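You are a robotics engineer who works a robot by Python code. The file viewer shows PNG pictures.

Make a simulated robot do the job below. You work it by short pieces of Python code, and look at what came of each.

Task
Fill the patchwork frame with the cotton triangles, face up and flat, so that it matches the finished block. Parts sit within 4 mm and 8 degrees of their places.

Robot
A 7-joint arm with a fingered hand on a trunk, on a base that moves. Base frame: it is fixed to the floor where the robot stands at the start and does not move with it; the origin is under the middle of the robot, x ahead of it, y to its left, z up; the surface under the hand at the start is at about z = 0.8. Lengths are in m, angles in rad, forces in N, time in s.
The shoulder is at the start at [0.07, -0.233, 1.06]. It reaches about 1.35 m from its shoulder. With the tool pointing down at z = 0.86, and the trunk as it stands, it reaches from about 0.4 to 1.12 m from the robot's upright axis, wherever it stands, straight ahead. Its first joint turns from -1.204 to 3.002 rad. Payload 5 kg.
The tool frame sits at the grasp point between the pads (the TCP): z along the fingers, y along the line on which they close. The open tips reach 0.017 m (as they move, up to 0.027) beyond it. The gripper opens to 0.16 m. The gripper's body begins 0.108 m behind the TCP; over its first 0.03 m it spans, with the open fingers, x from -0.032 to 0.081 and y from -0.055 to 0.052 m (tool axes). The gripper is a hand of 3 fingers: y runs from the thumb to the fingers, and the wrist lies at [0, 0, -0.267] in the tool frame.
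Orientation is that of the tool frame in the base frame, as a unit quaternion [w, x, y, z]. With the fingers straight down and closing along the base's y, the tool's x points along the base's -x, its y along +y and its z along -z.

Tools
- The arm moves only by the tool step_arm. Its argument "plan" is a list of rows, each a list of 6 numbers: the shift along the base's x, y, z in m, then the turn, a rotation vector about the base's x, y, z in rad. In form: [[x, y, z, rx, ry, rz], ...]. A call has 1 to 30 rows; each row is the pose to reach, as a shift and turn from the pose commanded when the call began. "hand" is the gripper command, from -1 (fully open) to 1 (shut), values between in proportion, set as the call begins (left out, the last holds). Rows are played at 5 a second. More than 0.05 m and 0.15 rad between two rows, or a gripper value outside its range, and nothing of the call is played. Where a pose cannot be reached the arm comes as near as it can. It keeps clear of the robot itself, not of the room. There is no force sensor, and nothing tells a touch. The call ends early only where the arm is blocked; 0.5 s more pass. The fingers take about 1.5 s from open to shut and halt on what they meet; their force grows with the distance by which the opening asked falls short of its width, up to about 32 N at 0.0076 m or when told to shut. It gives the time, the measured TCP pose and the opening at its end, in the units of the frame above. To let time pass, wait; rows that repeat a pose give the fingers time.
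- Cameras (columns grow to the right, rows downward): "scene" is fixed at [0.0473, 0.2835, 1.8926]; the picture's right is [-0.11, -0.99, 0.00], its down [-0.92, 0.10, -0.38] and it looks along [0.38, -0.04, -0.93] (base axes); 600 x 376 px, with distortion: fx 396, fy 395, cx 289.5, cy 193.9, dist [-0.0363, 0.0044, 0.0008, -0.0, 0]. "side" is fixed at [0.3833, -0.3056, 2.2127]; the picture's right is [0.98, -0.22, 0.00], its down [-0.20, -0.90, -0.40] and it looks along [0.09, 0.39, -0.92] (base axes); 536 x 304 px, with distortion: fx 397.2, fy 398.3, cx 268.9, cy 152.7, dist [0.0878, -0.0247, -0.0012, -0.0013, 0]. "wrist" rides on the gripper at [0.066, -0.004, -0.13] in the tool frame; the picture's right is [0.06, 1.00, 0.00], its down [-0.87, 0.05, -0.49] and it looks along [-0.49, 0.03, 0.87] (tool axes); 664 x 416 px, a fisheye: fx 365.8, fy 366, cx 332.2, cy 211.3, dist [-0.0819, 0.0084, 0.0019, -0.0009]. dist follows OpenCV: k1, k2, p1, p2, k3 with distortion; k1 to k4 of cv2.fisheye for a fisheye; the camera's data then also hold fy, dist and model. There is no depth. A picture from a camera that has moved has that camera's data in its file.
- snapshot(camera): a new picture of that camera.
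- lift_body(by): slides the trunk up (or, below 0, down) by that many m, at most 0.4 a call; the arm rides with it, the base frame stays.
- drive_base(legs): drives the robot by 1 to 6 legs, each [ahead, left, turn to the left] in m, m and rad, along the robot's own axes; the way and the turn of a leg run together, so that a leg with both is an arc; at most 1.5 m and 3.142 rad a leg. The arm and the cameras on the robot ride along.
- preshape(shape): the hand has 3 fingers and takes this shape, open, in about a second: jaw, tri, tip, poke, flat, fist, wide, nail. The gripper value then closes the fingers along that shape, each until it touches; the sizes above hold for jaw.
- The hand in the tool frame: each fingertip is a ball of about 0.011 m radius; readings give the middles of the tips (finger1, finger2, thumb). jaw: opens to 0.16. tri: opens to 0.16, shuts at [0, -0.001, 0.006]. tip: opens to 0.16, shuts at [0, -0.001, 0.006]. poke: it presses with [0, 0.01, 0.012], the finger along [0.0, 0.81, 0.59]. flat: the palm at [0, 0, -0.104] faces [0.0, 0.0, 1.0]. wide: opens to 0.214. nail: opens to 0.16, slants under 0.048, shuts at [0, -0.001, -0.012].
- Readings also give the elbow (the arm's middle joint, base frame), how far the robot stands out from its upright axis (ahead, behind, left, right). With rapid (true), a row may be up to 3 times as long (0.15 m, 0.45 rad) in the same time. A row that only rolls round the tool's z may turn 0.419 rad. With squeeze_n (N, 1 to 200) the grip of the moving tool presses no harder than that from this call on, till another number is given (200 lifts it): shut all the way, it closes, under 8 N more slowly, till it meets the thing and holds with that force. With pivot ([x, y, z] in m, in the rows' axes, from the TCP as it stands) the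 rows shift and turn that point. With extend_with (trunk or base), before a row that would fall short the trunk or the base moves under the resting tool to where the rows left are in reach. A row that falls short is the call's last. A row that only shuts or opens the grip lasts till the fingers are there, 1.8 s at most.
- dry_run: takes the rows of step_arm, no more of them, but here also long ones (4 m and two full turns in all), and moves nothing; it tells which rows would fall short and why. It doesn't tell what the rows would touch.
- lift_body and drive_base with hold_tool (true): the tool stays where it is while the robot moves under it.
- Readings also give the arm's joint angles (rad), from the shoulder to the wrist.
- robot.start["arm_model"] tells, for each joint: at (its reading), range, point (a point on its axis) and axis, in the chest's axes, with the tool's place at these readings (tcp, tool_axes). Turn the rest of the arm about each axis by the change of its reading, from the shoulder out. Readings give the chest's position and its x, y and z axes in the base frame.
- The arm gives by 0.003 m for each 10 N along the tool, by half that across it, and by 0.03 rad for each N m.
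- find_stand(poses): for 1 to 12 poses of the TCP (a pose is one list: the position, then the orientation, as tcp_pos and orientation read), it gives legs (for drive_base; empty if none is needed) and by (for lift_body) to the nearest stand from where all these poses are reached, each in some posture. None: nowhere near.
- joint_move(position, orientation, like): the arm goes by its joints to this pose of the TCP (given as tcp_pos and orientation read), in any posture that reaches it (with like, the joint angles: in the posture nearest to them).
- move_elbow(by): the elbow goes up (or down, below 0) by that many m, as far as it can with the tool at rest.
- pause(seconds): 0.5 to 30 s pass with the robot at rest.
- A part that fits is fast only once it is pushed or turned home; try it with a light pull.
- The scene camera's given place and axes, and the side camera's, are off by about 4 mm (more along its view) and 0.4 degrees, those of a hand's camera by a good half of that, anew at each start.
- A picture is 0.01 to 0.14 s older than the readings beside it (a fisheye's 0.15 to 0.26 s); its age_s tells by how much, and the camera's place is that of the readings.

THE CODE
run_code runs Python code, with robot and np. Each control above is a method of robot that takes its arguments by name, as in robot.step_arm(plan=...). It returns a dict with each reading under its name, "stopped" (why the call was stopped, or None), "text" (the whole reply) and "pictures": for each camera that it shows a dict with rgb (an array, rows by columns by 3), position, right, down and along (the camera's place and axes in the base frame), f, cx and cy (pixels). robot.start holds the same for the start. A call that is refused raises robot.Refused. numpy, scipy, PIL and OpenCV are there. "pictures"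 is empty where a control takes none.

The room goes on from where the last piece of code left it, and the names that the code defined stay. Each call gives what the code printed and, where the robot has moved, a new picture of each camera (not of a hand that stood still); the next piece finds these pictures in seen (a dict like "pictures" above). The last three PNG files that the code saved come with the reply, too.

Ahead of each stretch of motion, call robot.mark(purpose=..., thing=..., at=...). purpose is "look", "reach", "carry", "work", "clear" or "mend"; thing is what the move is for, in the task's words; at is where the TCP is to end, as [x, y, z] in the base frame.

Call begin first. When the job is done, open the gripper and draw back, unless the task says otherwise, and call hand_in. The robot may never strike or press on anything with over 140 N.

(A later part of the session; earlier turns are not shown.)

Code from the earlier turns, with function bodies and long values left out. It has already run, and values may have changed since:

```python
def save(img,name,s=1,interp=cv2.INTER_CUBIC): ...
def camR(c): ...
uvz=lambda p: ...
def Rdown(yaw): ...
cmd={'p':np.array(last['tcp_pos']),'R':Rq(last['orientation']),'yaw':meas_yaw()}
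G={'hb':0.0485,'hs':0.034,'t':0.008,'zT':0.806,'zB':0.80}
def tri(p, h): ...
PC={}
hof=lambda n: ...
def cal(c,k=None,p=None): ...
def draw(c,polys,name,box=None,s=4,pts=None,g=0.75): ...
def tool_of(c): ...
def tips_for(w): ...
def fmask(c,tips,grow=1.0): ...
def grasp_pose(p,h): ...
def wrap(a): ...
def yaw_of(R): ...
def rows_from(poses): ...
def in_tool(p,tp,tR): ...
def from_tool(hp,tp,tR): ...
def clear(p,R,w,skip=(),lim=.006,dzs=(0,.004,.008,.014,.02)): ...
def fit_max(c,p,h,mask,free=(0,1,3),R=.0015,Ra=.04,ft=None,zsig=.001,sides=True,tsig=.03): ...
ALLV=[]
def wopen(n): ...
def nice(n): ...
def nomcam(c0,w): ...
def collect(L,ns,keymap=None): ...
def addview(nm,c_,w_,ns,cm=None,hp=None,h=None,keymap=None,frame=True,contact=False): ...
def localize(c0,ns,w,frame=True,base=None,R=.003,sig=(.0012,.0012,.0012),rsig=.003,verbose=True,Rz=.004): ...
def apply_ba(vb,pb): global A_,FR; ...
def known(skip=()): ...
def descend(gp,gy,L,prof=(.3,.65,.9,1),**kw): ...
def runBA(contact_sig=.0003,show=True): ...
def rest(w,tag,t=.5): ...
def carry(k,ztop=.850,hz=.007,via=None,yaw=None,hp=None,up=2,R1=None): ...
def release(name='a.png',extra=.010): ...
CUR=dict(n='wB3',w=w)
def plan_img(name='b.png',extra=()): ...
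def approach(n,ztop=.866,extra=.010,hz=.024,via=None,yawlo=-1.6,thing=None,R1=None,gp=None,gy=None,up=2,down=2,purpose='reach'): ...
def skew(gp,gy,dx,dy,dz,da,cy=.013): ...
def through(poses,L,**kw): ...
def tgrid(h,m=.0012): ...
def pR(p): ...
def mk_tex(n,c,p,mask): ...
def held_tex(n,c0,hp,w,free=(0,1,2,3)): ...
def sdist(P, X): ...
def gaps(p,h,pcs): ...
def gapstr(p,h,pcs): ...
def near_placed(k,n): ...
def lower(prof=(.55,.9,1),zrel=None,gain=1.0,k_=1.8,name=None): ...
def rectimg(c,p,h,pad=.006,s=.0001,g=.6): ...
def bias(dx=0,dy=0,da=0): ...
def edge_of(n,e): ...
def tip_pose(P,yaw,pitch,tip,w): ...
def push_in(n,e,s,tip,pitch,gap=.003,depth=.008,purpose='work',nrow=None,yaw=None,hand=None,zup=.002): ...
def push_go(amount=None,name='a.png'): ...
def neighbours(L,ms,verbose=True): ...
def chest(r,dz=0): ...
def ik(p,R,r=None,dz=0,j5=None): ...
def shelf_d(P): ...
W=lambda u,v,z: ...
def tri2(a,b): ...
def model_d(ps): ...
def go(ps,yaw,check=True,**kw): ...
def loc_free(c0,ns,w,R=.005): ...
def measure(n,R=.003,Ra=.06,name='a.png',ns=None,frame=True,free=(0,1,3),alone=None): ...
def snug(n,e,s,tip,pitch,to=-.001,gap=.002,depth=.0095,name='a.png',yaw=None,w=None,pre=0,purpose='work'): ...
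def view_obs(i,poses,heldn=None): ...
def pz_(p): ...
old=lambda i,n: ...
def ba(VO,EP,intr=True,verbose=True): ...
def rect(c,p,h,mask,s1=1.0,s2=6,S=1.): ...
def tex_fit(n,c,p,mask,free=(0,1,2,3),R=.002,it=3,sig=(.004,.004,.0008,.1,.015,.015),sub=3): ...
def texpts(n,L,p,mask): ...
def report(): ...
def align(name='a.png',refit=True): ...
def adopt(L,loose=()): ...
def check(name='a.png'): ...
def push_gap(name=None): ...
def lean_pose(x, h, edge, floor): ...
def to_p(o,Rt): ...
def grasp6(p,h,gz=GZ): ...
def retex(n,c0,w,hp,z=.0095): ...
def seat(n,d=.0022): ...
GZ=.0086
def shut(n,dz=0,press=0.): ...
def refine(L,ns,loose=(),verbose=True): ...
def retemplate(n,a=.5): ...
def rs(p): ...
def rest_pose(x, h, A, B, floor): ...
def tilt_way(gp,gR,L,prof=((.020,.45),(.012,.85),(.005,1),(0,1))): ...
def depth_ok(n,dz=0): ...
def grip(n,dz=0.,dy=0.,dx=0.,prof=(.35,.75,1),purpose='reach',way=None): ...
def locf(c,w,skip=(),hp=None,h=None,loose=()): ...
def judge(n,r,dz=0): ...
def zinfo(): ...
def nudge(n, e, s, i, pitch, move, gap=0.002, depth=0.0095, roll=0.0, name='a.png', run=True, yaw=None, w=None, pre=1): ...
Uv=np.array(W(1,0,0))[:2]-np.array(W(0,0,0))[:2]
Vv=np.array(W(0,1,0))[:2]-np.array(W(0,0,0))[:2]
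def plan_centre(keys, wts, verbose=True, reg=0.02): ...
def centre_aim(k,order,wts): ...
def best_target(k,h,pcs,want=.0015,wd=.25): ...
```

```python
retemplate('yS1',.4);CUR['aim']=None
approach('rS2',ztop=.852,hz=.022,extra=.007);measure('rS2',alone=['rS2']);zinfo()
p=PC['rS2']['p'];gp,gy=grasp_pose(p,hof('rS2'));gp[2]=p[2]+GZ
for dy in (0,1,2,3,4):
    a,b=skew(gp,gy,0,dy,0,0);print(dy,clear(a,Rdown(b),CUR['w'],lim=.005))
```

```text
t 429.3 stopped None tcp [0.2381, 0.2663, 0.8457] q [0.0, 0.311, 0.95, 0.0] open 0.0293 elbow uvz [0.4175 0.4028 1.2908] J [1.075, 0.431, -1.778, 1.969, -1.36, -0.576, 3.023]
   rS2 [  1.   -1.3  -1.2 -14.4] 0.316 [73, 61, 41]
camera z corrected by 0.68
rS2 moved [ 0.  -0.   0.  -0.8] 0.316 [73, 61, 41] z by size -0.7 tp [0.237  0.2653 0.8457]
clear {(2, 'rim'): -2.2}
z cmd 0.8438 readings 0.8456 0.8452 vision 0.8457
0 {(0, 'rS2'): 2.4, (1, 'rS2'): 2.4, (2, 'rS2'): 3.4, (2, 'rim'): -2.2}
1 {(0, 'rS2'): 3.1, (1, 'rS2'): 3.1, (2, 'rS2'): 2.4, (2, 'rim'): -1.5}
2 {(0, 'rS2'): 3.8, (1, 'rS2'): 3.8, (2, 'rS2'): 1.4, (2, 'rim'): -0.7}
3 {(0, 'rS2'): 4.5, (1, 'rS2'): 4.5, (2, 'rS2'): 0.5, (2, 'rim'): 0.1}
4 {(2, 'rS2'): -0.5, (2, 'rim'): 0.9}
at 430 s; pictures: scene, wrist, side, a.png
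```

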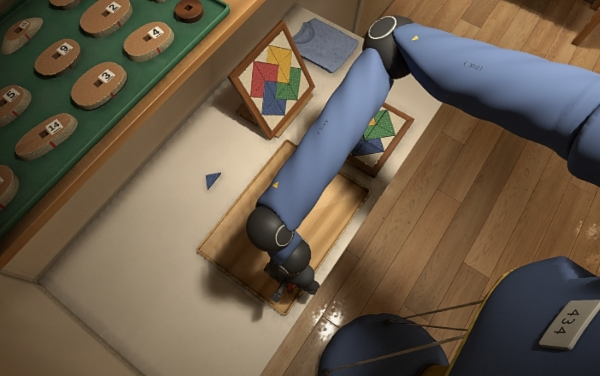

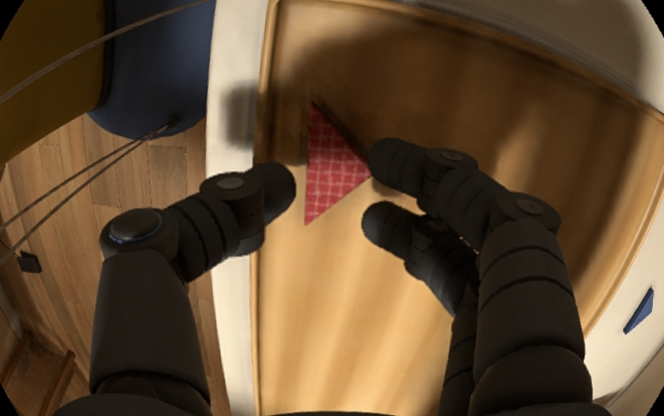

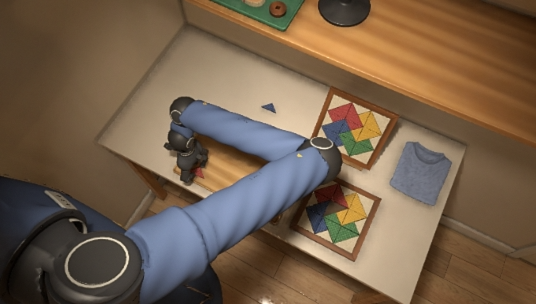

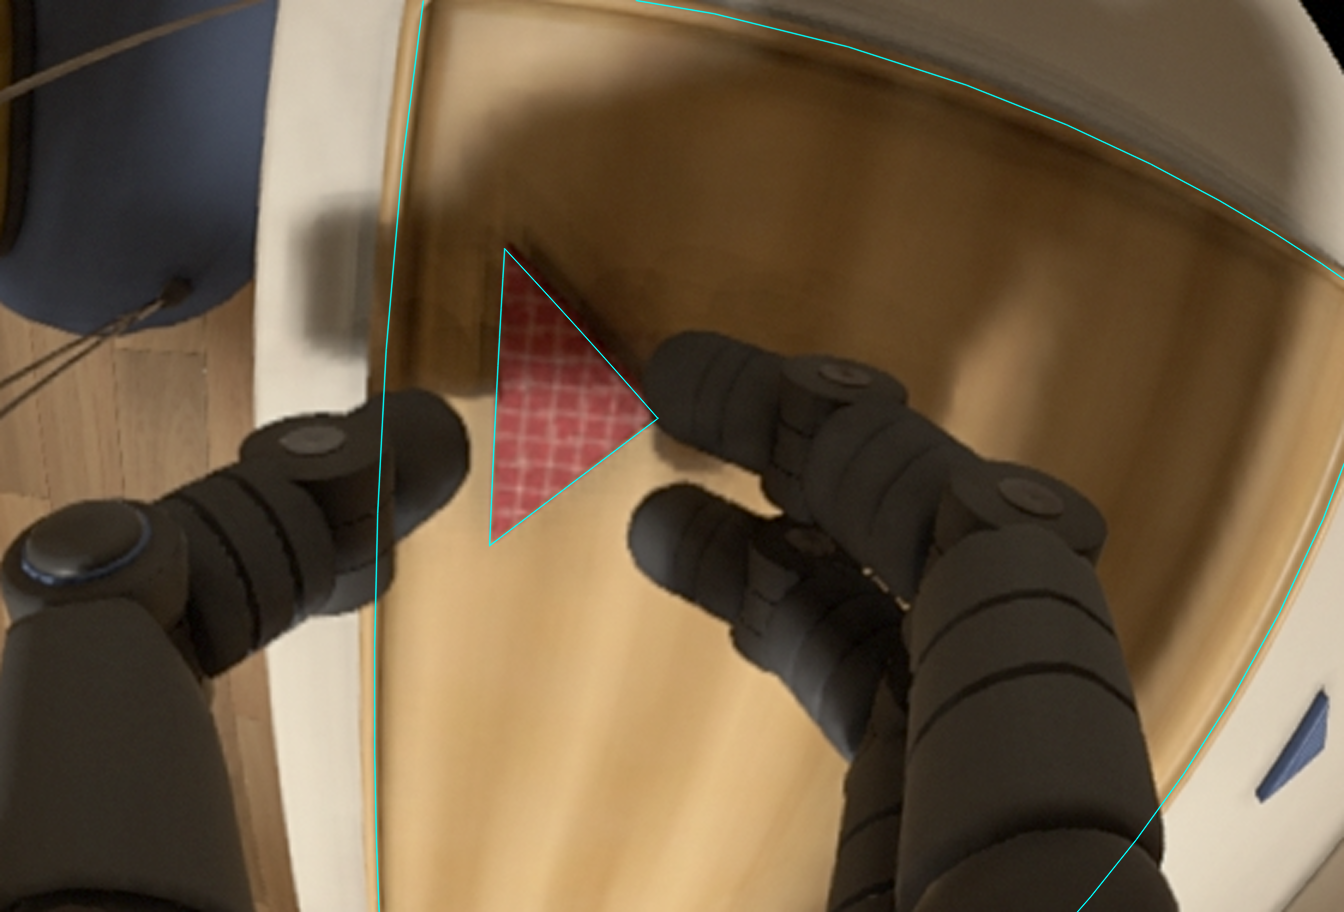

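```python
way=[(0,2.2,12,0),(0,2.2,5,0),(0,2.5,2,0),(0,6.8,2,0),(0,5.3,-.4,0)]
L=CUR['L'];dp=cmd['p']-L['tp'];dy_=wrap(cmd['yaw']-yaw_of(L['tR']));t=robot.dry_run(plan=rows_from([(a+dp,Rdown(cmd['yaw']+wrap(b+dy_-cmd['yaw']))) for a,b in [skew(gp,gy,*a) for a in way]]))['text'];print(t)
if t.startswith('every'):
    robot.mark(purpose='reach',thing=nice('rS2'),at=skew(gp,gy,*way[-1])[0].tolist())
    through([skew(gp,gy,*a) for a in way],L);CUR['dy']=.003;o=depth_ok('rS2');zinfo()
    if o[1]>.4 and o[0][2]<.0104: r=shut('rS2')
```

```text
every row is in reach
fingertips at the last pose, as now bent (base frame): [[0.245, 0.297, 0.817], [0.269, 0.279, 0.817], [0.226, 0.247, 0.818]]
t 431.6 stopped None tcp [0.2425, 0.2681, 0.8235] q [-0.001, 0.317, 0.948, 0.0] open 0.0292 elbow uvz [0.4164 0.406  1.2968] J [1.089, 0.426, -1.834, 1.927, -1.279, -0.572, 2.988]
before closing [  0.2 -14.6   9.   -8.3] (0.94, 7489)
z cmd 0.8207 readings 0.8235 0.8222 vision 0.8457
t 433.0 stopped None tcp [0.2428, 0.2677, 0.8237] q [-0.001, 0.317, 0.948, -0.001] open 0.0178 elbow uvz [0.4164 0.406  1.2968] J [1.089, 0.428, -1.834, 1.927, -1.279, -0.571, 2.986]
[[0.015, 0.0189, 0.0064], [-0.0151, 0.0194, 0.0067], [0.0005, -0.0221, 0.0052]]
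opening 0.0181 in hand [  0.4 -11.9   9.6 -11.7  -4.8  -0.9] (0.92, 6759)
grip ok True
at 433 s; pictures: scene, wrist, side
```

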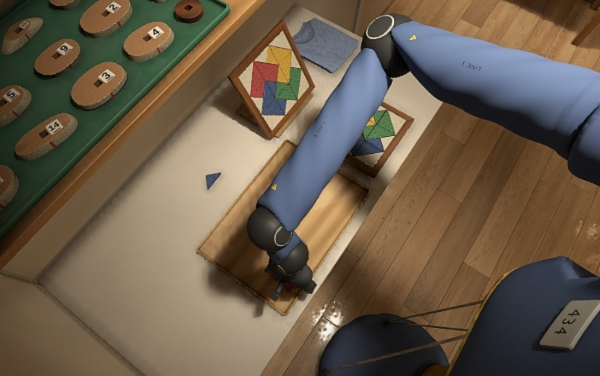

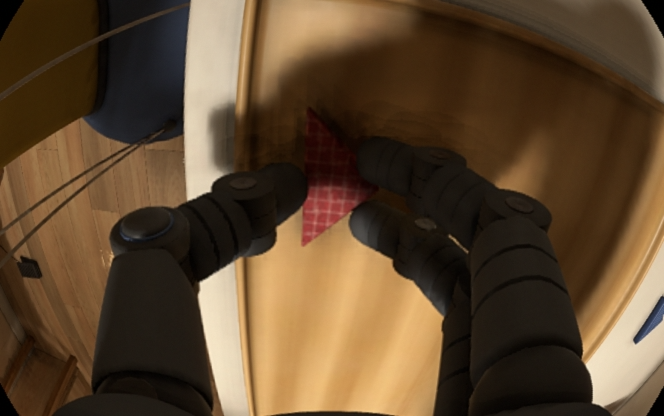

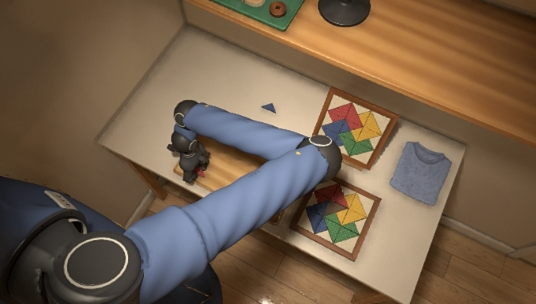

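```python
centre_aim('rSc',['rSc','bSc'],(1.2,1.8))
carry('rSc',ztop=.851,yaw=np.radians(139),hz=.008);None
```

```text
rSc [0.7 0.8] 0.9 gaps [1.  1.  1.  1.  1.1 1.1 1.4 1.8]
bSc [-0.2  1.4] 0.7 gaps [1.4 1.5 1.5 1.7 1.7 1.7 1.7 1.8]
t 440.1 stopped None tcp [0.7141, 0.0167, 0.8433] q [0.0, 0.94, -0.343, 0.0] open 0.02 elbow uvz [0.7137 0.2067 1.4837] J [1.379, 1.129, -2.101, 1.705, -0.88, -0.175, -1.038]
held tex [  0.4 -11.4   9.4 -12.6 -23.   21.4] 0.9 7076 edges [  0.1 -11.4   9.6   7.4] 0.363 open 0.02
refined [ 0.8 -1.  -0.   5.2  2.6 -4. ] rBb:[0.  0.1],1 yBa:[0.1 0.2],1 yBb:[-0.   0.1],-3 gBb:[ 0.  -0.1],1 rSo:[-0.  0.],-2 wL:[0.2 0.3],0 wN:[ 0.  -0.1],5 ySc:[-0.1  0. ],11 gSo:[-0.  0.],0 wNR:[ 0.  -0.1],0 ySo:[0.  0.1],1 wF:[0.1 0.1],0 gBa:[ 0. -0.],1 bBb:[0.  0.1],0 wFR:[-0.   0.1],-2 rBa:[-0.   0.1],0
aim off nominal uv [0.5 0.7] 15 {'rBb': [1.0, 1.0], 'yBa': [3.2, 3.2], 'yBb': [1.7, 1.7], 'rSo': [3.3, 3.3], 'ySc': [0.6, 1.2], 'gSc': [3.0, 3.0], 'ySo': [1.5, 1.9], 'bBb': [3.7, 3.7], 'rBa': [4.3, 4.3]}
err xy [-1.24 -1.97] yaw -15.6 tp [0.7143 0.0158 0.8414] gaps now {'rBb': [2.8, 2.9], 'yBa': [3.9, 3.9], 'yBb': [1.1, 2.1], 'ySc': [-0.2, 0.2], 'gSc': [1.2, 1.2], 'ySo': [3.4, 3.4], 'bBb': [4.0, 4.1]}
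at 441 s; pictures: scene, wrist, side, a.png
```

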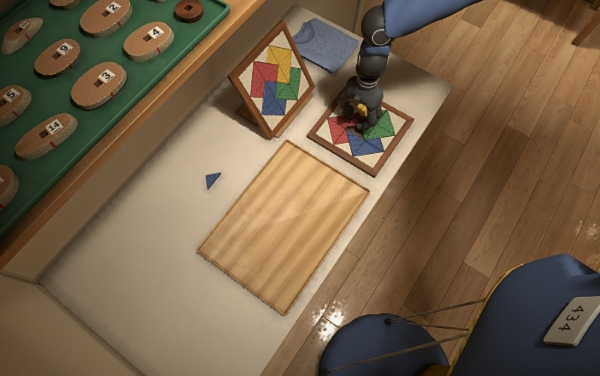

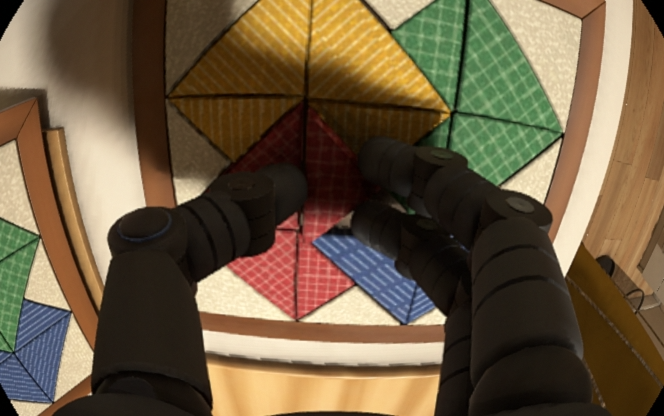

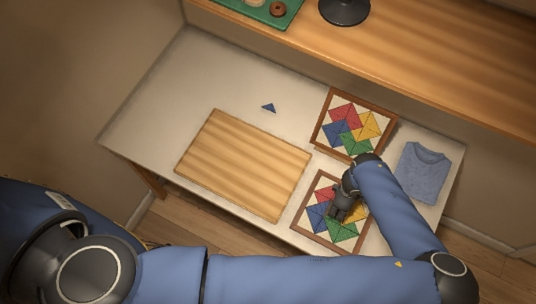

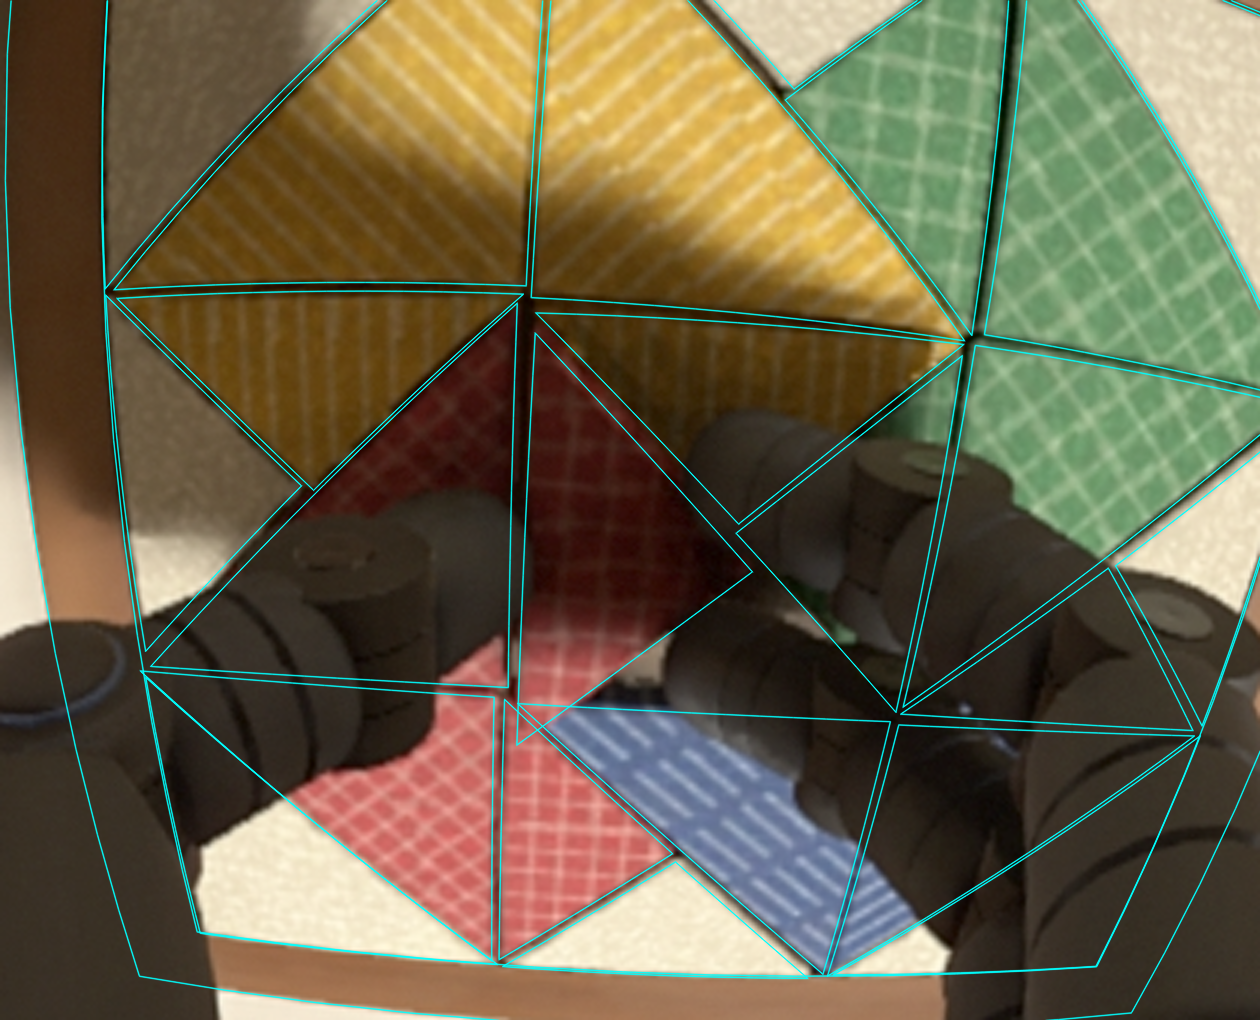

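```python
def outline(c0,hp,h,box=(285,90,395,260),s=6,g=.55):
    tp,tR=tool_of(c0);cc=cal(c0);R0=Rdown(yaw_of(tR)).as_matrix();Q=R0@tR.T;c2=dict(cc);c2['right'],c2['down'],c2['along']=camR(cc)@Q.T;c2['position']=tp+Q@(cc['position']-tp)
    p=from_tool(hp[:4],tp,R0);m=fmask(c0,tips_for(c0['w']),1.05);pe,e,k=fit_max(c2,p,h,m,R=.0012,Ra=.03);print(c0['tag'],'tex',np.round(hp[:4]*1e3,1),'edge',np.round(in_tool(pe,tp,R0)*1e3,1),round(e,3))
    return draw(c2,[tri(p,h)],None,box,s,g=g)
ims=[]
for c_,y0 in ((ALLV[-3],-.0146),(ALLV[-2],-.012),(ALLV[-1],-.0114)):
    o=held_tex('rS2',c_,np.array([0,y0,.0094,0]),c_['w'],(0,1,2,3));ims.append(outline(c_,o[0],G['hs'],s=5))
save(np.hstack(ims),'a.png')
```

```text
down tex [  0.2 -14.6   9.   -8.7] edge [  0.5 -14.5   9.   -2.9] 0.298
grip tex [  0.5 -11.9   9.3 -12. ] edge [  0.8 -11.8   9.3  -5.1] 0.282
over tex [  0.9 -11.5   8.6 -11.8] edge [  0.3 -11.6   8.6  -4.9] 0.359
at 441 s; pictures: a.png
```

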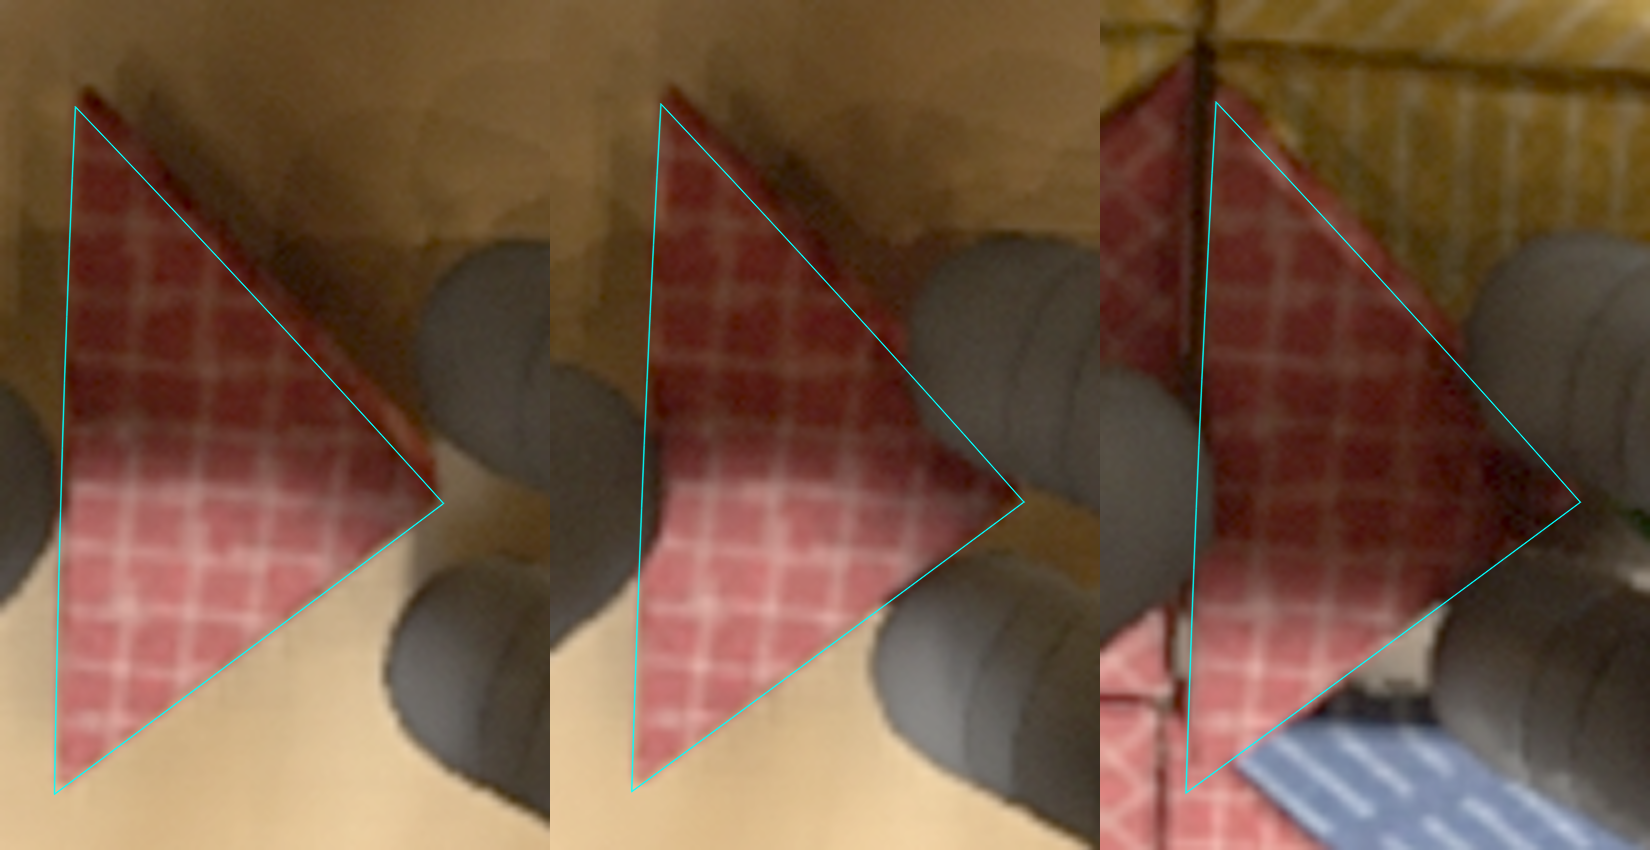

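```python
bias(-.4,.1,-.003);lower(gain=.92,zrel=.8338)
if CUR['mingap']>.0007 and CUR['worst']<.0012: release(extra=.008)
```

```text
t 441.4 stopped None tcp [0.7136, 0.0177, 0.8369] q [0.0, 0.942, -0.335, -0.001] open 0.02 elbow uvz [0.7103 0.2119 1.4765] J [1.368, 1.119, -2.101, 1.691, -0.871, -0.171, -1.054]
held tex [  0.4 -11.4   9.4 -12.1 -22.2  21. ] 0.9 7053 edges [  0.2 -11.4   9.6   7.4] 0.37 open 0.02
refined [ 0.7 -0.7 -0.   3.5  3.  -4. ] rBb:[0.  0.1],0 yBa:[0.1 0.2],2 yBb:[-0.  0.],-2 gBb:[ 0.  -0.1],1 rSo:[0. 0.],-1 wL:[0.2 0.3],0 wN:[ 0.  -0.2],9 ySc:[-0.  0.],-3 gSo:[-0.  0.],1 wNR:[ 0.  -0.1],-1 ySo:[0.  0.2],0 wF:[0.1 0.1],-3 gBa:[ 0.  -0.1],1 bBb:[0.  0.1],-1 wFR:[0.1 0.2],1 rBa:[-0.   0.2],2
aim off nominal uv [0.5 0.7] 15 {'rBb': [1.0, 1.0], 'yBa': [3.2, 3.3], 'yBb': [1.8, 1.8], 'rSo': [3.4, 3.4], 'ySc': [1.0, 1.0], 'gSc': [3.0, 3.0], 'ySo': [1.4, 1.9], 'bBb': [3.7, 3.7], 'rBa': [4.5, 4.5]}
err xy [-0.94  0.05] yaw 2.0 tp [0.7144 0.0179 0.835 ] gaps now {'rBb': [1.6, 1.7], 'yBa': [4.4, 4.4], 'yBb': [2.6, 2.6], 'rSo': [2.9, 2.9], 'ySc': [1.3, 1.3], 'gSc': [1.7, 1.7], 'ySo': [2.7, 3.1], 'bBb': [2.5, 2.5]}
worst corner mm 0.98 min gap 1.35
t 442.9 stopped None tcp [0.7138, 0.0176, 0.837] q [0.0, 0.942, -0.335, -0.001] open 0.0278 elbow uvz [0.7103 0.2119 1.4765] J [1.37, 1.121, -2.101, 1.691, -0.871, -0.171, -1.054]
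refined [ 0.7 -0.8  0.   4.3  2.5 -3.8] rBb:[-0.   0.1],1 yBa:[0.1 0.2],2 yBb:[-0.  0.],-2 gBb:[ 0.  -0.1],0 rSo:[0.  0.1],-1 wL:[0.2 0.3],0 wN:[ 0.1 -0. ],1 ySc:[ 0. -0.],6 gSo:[-0.  0.],1 wNR:[ 0.  -0.1],-1 ySo:[0.  0.2],1 wF:[0.1 0.2],-5 gBa:[ 0. -0.],1 bBb:[0. 0.],1 wFR:[0.1 0.2],1 rBa:[-0.   0.1],1
tex 0.92 edges-tex [ 0.5 -1.8  1.1] 0.38 corner heights [-0.6 -0.6 -0.2] 0.92 FLAT
placed rSc err uv [-0.8  0.6] 23.2 slide in tool axes [-0.43 -0.51] 8.8 gaps {'rBb': [0.9, 1.4], 'yBb': [3.2, 3.2], 'rSo': [2.4, 2.5], 'ySc': [1.9, 2.1], 'gSc': [2.1, 2.1], 'ySo': [2.5, 3.5], 'bBb': [2.1, 2.1], 'rBa': [4.1, 4.1]}
at 443 s; pictures: scene, wrist, side, a.png
```

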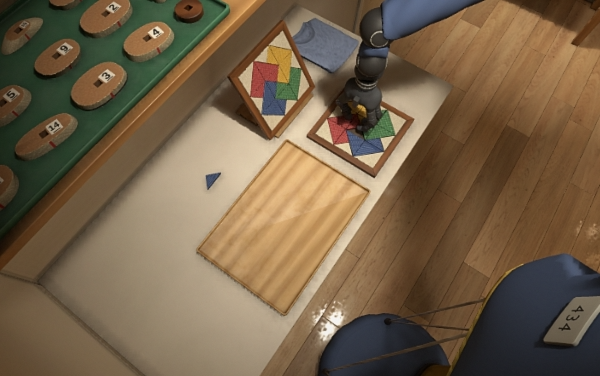

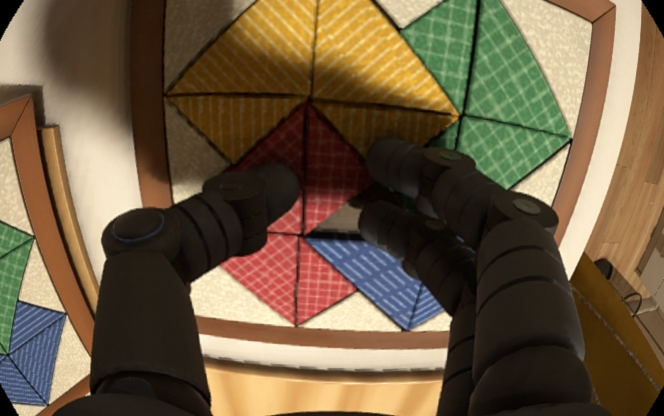

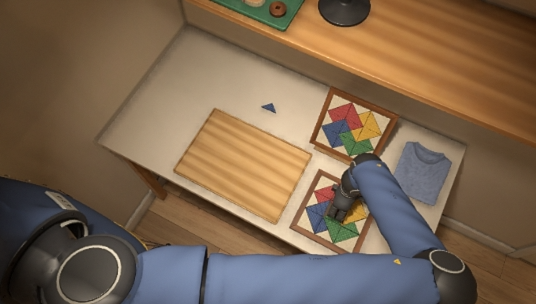

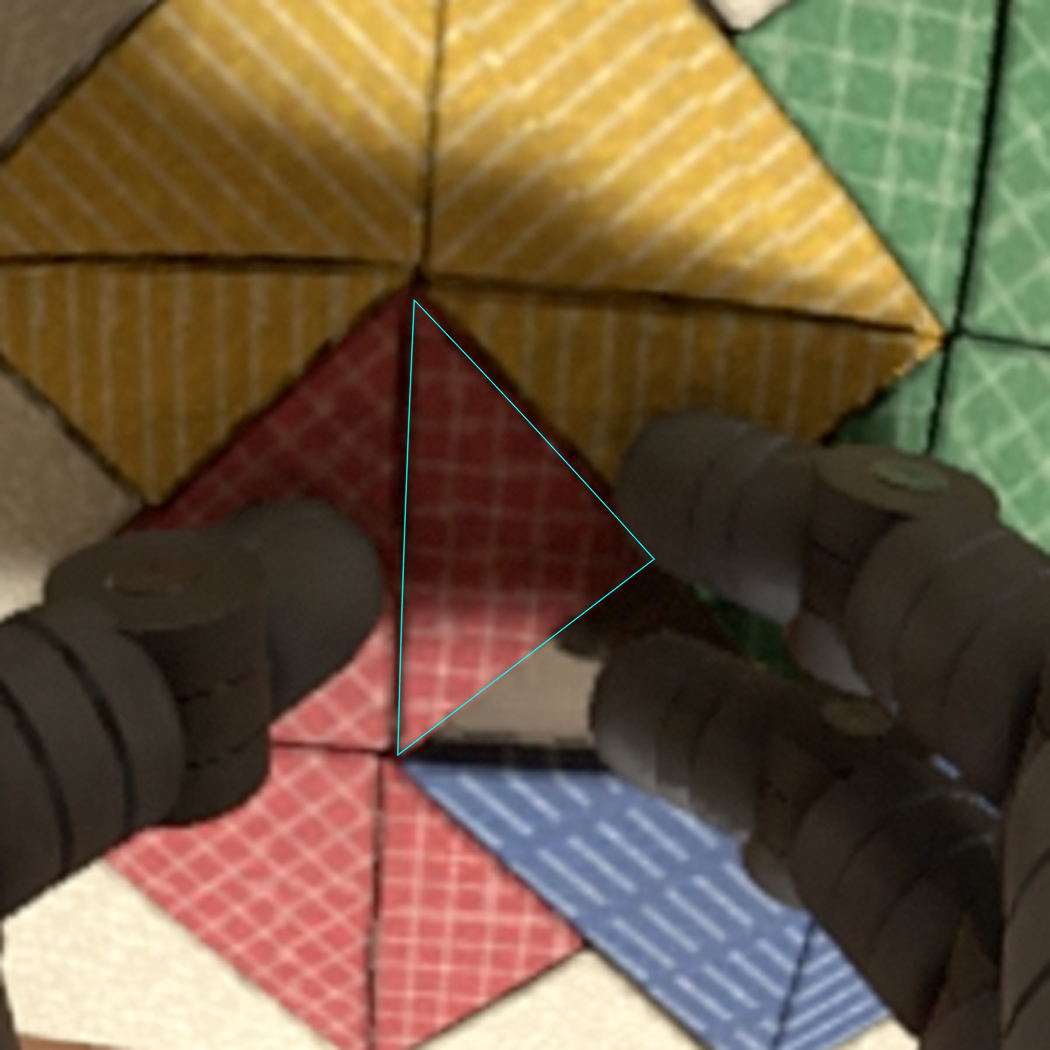

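```python
CUR['aim']=None;retemplate('rS2',.15);report()
plan_centre(['bSc'],(2.0,),reg=.02)
for e in 'LR': print(e,np.round(uvz(np.r_[edge_of('rS2',e)[2],0]),2))
mv=Uv*.0019+Vv*.0011
e='L' if edge_of('rS2','L')[2]@Uv<0 else 'R'
for s in(.012,.014,.016): nudge('rS2',e,s,2,-.155,mv,run=False,gap=.0015)
```

```text
rBb [0.6 0.1] 0.9; yBa [ 1.  -0.3] 0.5; yBb [-0.5  0.4] 0.2; gBb [0.8 0.9] 0.5; bBa [-0.6  0.4] -0.0; rSo [1.  1.9] -0.1; rSc [-0.8  0.5] 1.4; wL [-0.2  2. ] -0.2; wN [-0.7  0.6] 0.1; bSo [-0.3  1.3] -0.9; ySc [-0.5  0.2] 1.1; gSo [-0.5  0.8] 0.8; gSc [-0.7  0.8] 1.2; wNR [0.2 0.1] -0.2; ySo [ 1.  -1.2] 0.7; wF [ 2.4 -0.4] 0.7; wR [ 0.1 -1.1] 0.6; gBa [ 0.9 -0.2] -0.1; bBb [-0.2  0.4] 0.5; wFR [-0.   0.5] 0.4; wFL [ 0.1 -0. ] 0.3; wNL [0.5 0.1] -0.3; rBa [0.4 2.2] 0.1; 
bSc [-0.7  0.8] 0.9 gaps [0.9 0.9 0.9 1.2 1.3 1.3 1.4 1.5]
L [ 0.72 -0.69  0.  ]
R [-0.69 -0.72  0.  ]
tips z [0.826  0.826  0.8197] clear {(0, 'gB1'): 1.7, (1, 'bB1'): 2.9, (1, 'bS1'): 1.7, (2, 'rS2'): 1.6, (2, 'gS2'): 1.9} end {(0, 'gB1'): 1.7, (1, 'gB1'): 2.8, (1, 'bS1'): 1.7, (2, 'rS2'): -1.5, (2, 'gS2'): 0.9} travel [3.3 1.9]
tips z [0.826  0.826  0.8197] clear {(0, 'gB1'): 1.7, (1, 'bB1'): 2.4, (1, 'bS1'): 1.7, (2, 'rS2'): 1.6, (2, 'gS2'): 3.7} end {(0, 'gB1'): 1.7, (1, 'gB1'): 2.8, (1, 'bB1'): 3.8, (1, 'bS1'): 1.7, (2, 'rS2'): -1.5, (2, 'gS2'): 2.7} travel [3.3 1.9]
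tips z [0.826  0.826  0.8197] clear {(0, 'gB1'): 1.7, (1, 'bB1'): 2.0, (1, 'bS1'): 1.7, (2, 'rS2'): 1.6} end {(0, 'gB1'): 1.7, (1, 'gB1'): 2.8, (1, 'bB1'): 3.1, (1, 'bS1'): 1.7, (2, 'rS2'): -1.5} travel [3.3 1.9]
at 443 s; pictures: none, as the robot has not moved
```

```python
nudge('rS2','R',.016,2,-.155,Uv*.0018+Vv*.0011,gap=.0015,pre=3)
plan_centre(['bSc'],(2.0,),reg=.02);None
```

```text
tips z [0.826  0.826  0.8197] clear {(0, 'gB1'): 1.7, (1, 'bB1'): 2.0, (1, 'bS1'): 1.7, (2, 'rS2'): 1.6} end {(0, 'gB1'): 1.7, (1, 'gB1'): 2.8, (1, 'bB1'): 3.0, (1, 'bS1'): 1.7, (2, 'rS2'): -1.5} travel [3.1 1.9]
t 444.7 stopped None tcp [0.6754, -0.0038, 0.8309] q [0.075, 0.939, -0.335, -0.028] open 0.0287 elbow uvz [0.6976 0.2315 1.4664] J [1.353, 1.073, -2.096, 1.677, -1.0, -0.094, -1.0]
refined [ 0.8 -0.8  0.1  3.2  4.7 -0.7] rBb:[0.4 0.6],0 yBa:[0.2 0.1],4 yBb:[-0.1  0.1],-1 gBb:[0.3 0.1],-1 bBa:[0.1 0.1],3 rSc:[ 1.5 -0.4],-12 wL:[0.  0.2],1 ySc:[ 0.  -0.2],-5 gSo:[-0.1  0. ],-2 gSc:[-0.1  0. ],1 wNR:[-0.1 -0.1],-1 ySo:[0.5 0.3],2 wF:[-0.   0.2],1 gBa:[-0. -0.],1 bBb:[-0.   0.1],0 wFR:[0.  0.2],-1
cc 0.91 tip gap 0.74 tip z [0.8207] edge out of place -2.81 {'rBb': [0.3, 0.6], 'yBa': [1.9, 2.4], 'yBb': [1.6, 2.3], 'rSo': [4.3, 4.3], 'ySc': [0.9, 1.1], 'ySo': [0.1, 1.0]}
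rBb [0.6 0.8] 0.9; yBa [ 1.  -0.2] 0.6; yBb [-0.6  0.4] 0.2; gBb [0.9 0.9] 0.4; bBa [-0.6  0.4] -0.0; rSo [1.  1.9] -0.1; rSc [2.  2.1] 0.7; wL [-0.2  2.1] -0.2; wN [-0.7  0.6] 0.1; bSo [-0.3  1.3] -0.9; ySc [-0.4  0.1] 1.0; gSo [-0.5  0.8] 0.8; gSc [-0.7  0.8] 1.2; wNR [0.2 0. ] -0.2; ySo [ 1.2 -0.7] 0.8; wF [ 2.3 -0.4] 0.7; wR [ 0.1 -1.1] 0.6; gBa [ 0.9 -0.3] -0.1; bBb [-0.2  0.4] 0.5; wFR [-0.   0.5] 0.4; wFL [ 0.1 -0. ] 0.3; wNL [0.5 0.1] -0.3; rBa [0.4 2.2] 0.1; 
bSc [0.1 1.7] 0.6 gaps [1.4 1.7 1.7 1.9 1.9 1.9 1.9 1.9]
at 446 s; pictures: scene, wrist, side, a.png
```

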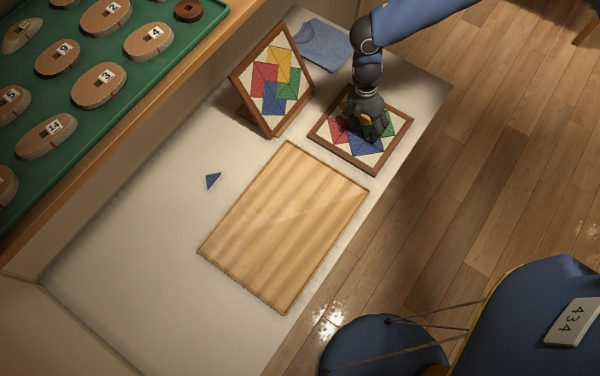

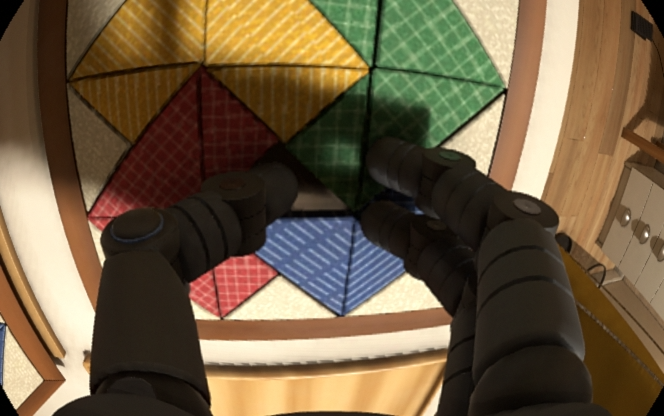

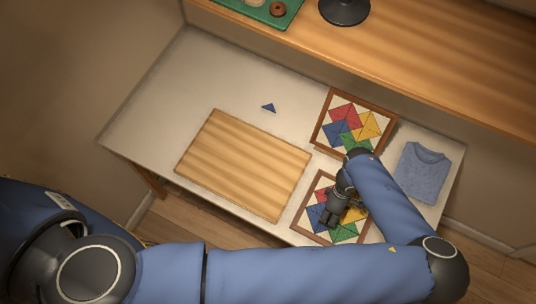

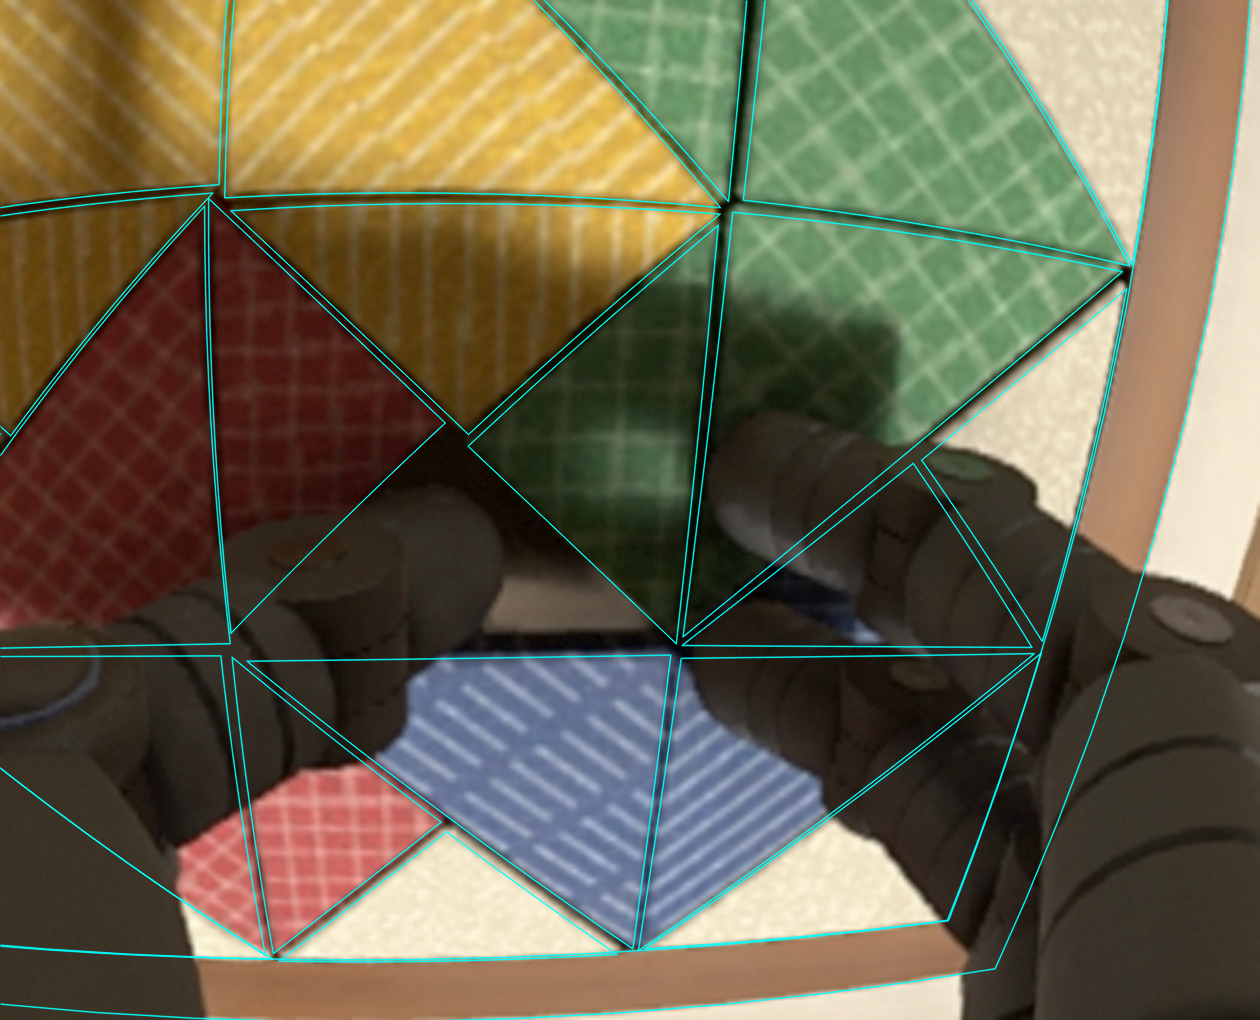

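```python
approach('bS2',ztop=.852,hz=.022,extra=.008,via=W(.20,.5,0)[:2]);measure('bS2',alone=['bS2']);zinfo()
```

```text
t 451.9 stopped None tcp [0.5656, 0.4778, 0.8394] q [0.001, 0.328, 0.945, -0.001] open 0.0289 elbow uvz [0.397  0.4326 1.3337] J [1.161, 0.389, -1.567, 1.136, -1.264, -0.281, 2.239]
   bS2 [-0.6  1.7  0.8 -6.4] 0.356 [72, 61, 39]
camera z corrected by -0.48
bS2 moved [ 0. -0.  0.  0.] 0.356 [72, 61, 39] z by size 0.4 tp [0.5651 0.4778 0.8391]
clear {}
z cmd 0.8384 readings 0.8395 0.8409 vision 0.8391
at 452 s; pictures: scene, wrist, side, a.png
```

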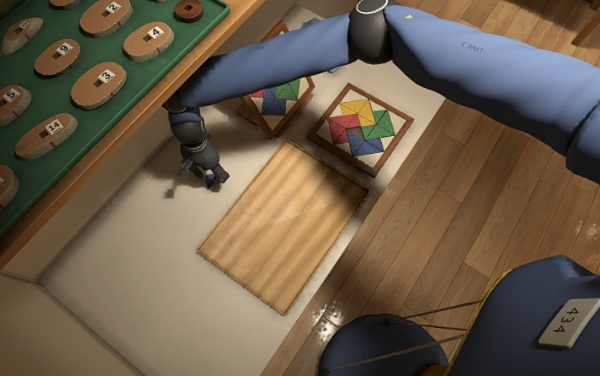

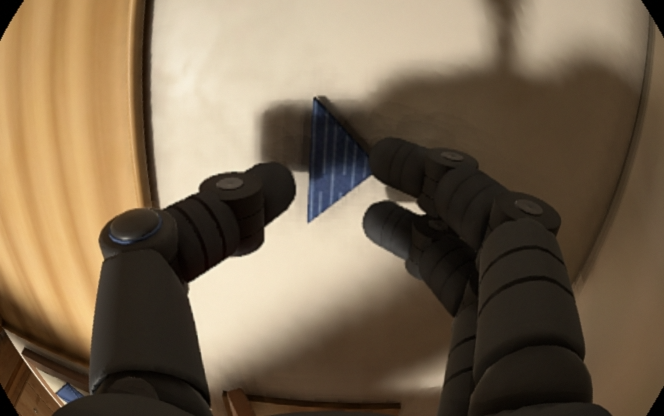

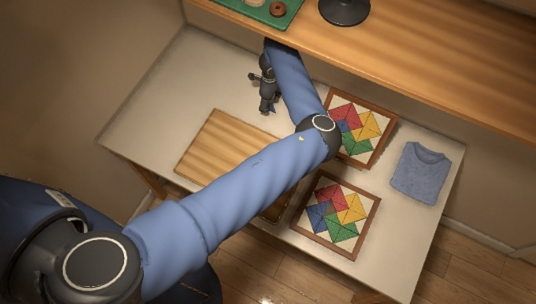

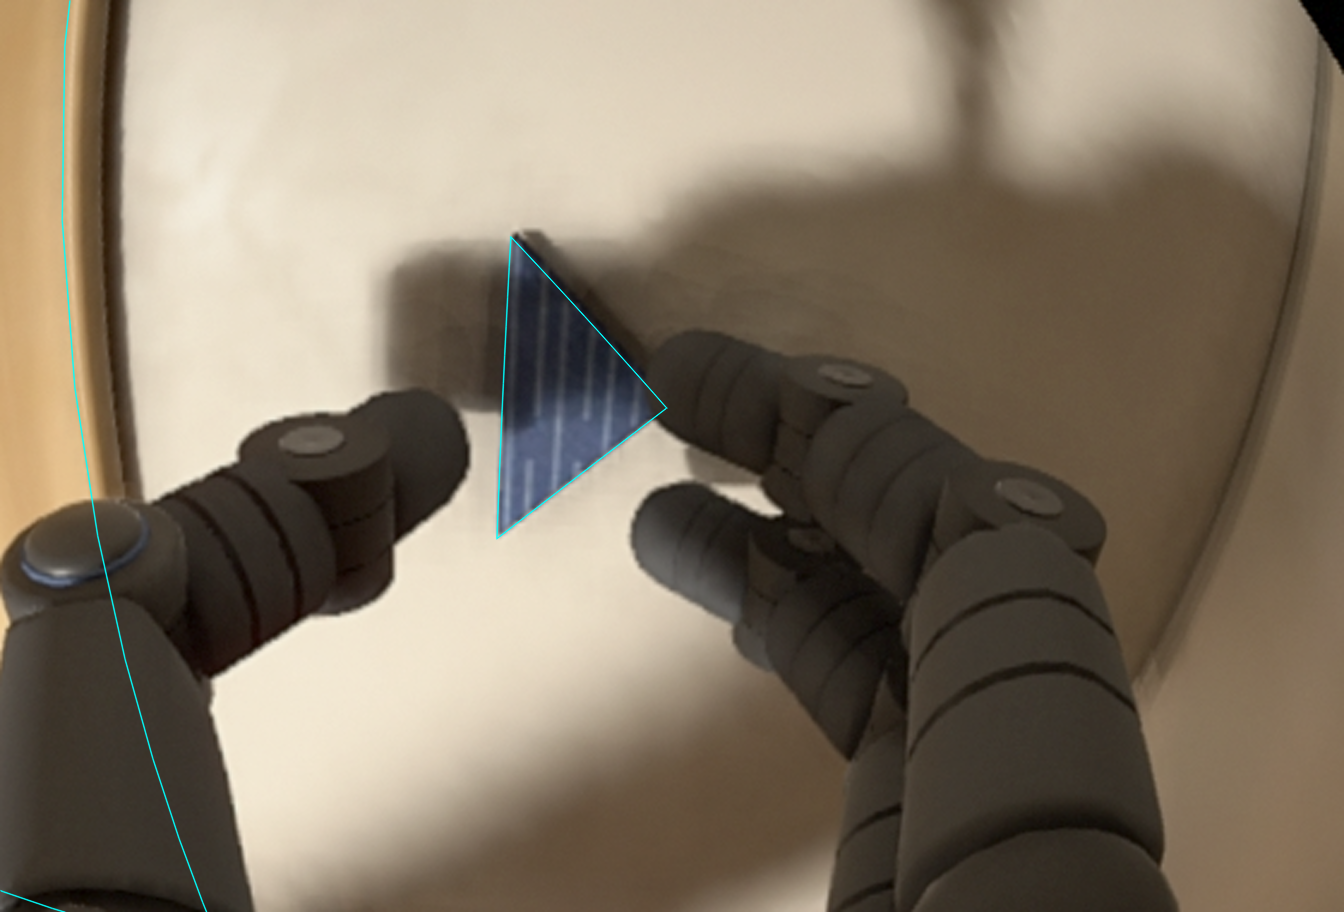

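```python
grip('bS2',dz=-.0008)
CUR['aim']=plan_centre(['bSc'],(1.8,),reg=.1)['bSc']
if CUR['ok']: carry('bSc',ztop=.851,yaw=np.radians(229),hz=.008,via=W(.18,.48,0)[:2],up=3)
```

```text
t 453.4 stopped None tcp [0.5649, 0.4797, 0.8199] q [-0.001, 0.331, 0.943, 0.0] open 0.029 elbow uvz [0.3862 0.4346 1.3284] J [1.15, 0.37, -1.59, 1.094, -1.229, -0.271, 2.224]
before closing [ -0.8 -12.1   8.5   0.8] (0.96, 7384)
t 455.0 stopped None tcp [0.5656, 0.4785, 0.8194] q [-0.001, 0.331, 0.943, 0.0] open 0.0191 elbow uvz [0.3859 0.4346 1.3277] J [1.148, 0.372, -1.59, 1.094, -1.229, -0.271, 2.224]
[[0.014, 0.0195, 0.0056], [-0.0153, 0.0212, 0.0064], [0.0003, -0.0218, 0.0053]]
opening 0.0192 in hand [ -0.4 -12.8   9.5  -0.5   2.   -4.7] (0.96, 6876)
grip ok True
bSc [-0.1  1.7] 0.5 gaps [1.5 1.6 1.7 1.8 1.8 2.  2.  2. ]
t 461.4 stopped None tcp [0.6849, 0.0144, 0.843] q [-0.001, 0.91, 0.416, -0.002] open 0.0187 elbow uvz [0.7135 0.2131 1.4894] J [1.436, 1.126, -2.187, 1.773, -0.852, -0.197, -2.536]
held tex [ -0.1 -11.7   9.2  -4.6   8.8   0.8] 0.94 6829 edges [ -0.1 -11.7   9.2 -13.3] 0.282 open 0.0187
refined [ 0.6  0.7  0.  -2.6  2.5  1.7] rBb:[ 0.  -0.1],0 yBa:[ 0.1 -0.1],2 yBb:[0. 0.],-2 gBb:[0.1 0.1],-1 bBa:[ 0.1 -0.1],4 rSo:[-0.1 -0.1],-2 rSc:[ 0.  -0.1],4 wL:[-0.1  0.1],-2 wN:[-0.1  0.1],0 bSo:[ 0.3 -0. ],6 ySo:[ 0.  -0.1],-4 wR:[ 0.  -0.1],3 bBb:[-0.2  0.1],-5 wFR:[ 0.  -0.1],1 rBa:[-0.1 -0.1],0
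aim off nominal uv [-0.1  1.6] 9 {'rBb': [2.0, 2.0], 'gBb': [3.9, 3.9], 'bBa': [4.4, 4.4], 'rSo': [1.6, 1.6], 'rSc': [3.0, 3.3], 'bSo': [3.4, 3.4], 'ySc': [2.7, 2.7], 'gSc': [1.5, 2.0], 'bBb': [1.8, 1.8], 'rBa': [3.1, 3.1]}
err xy [ 1.21 -2.14] yaw -17.9 tp [0.6849 0.014  0.8411] gaps now {'rBb': [2.2, 2.6], 'gBb': [2.7, 2.7], 'rSo': [4.4, 4.4], 'rSc': [1.6, 1.8], 'bSo': [3.1, 3.1], 'ySc': [0.1, 0.1], 'gSc': [-1.2, 0.2], 'bBb': [3.5, 3.7]}
at 462 s; pictures: scene, wrist, side, a.png
```

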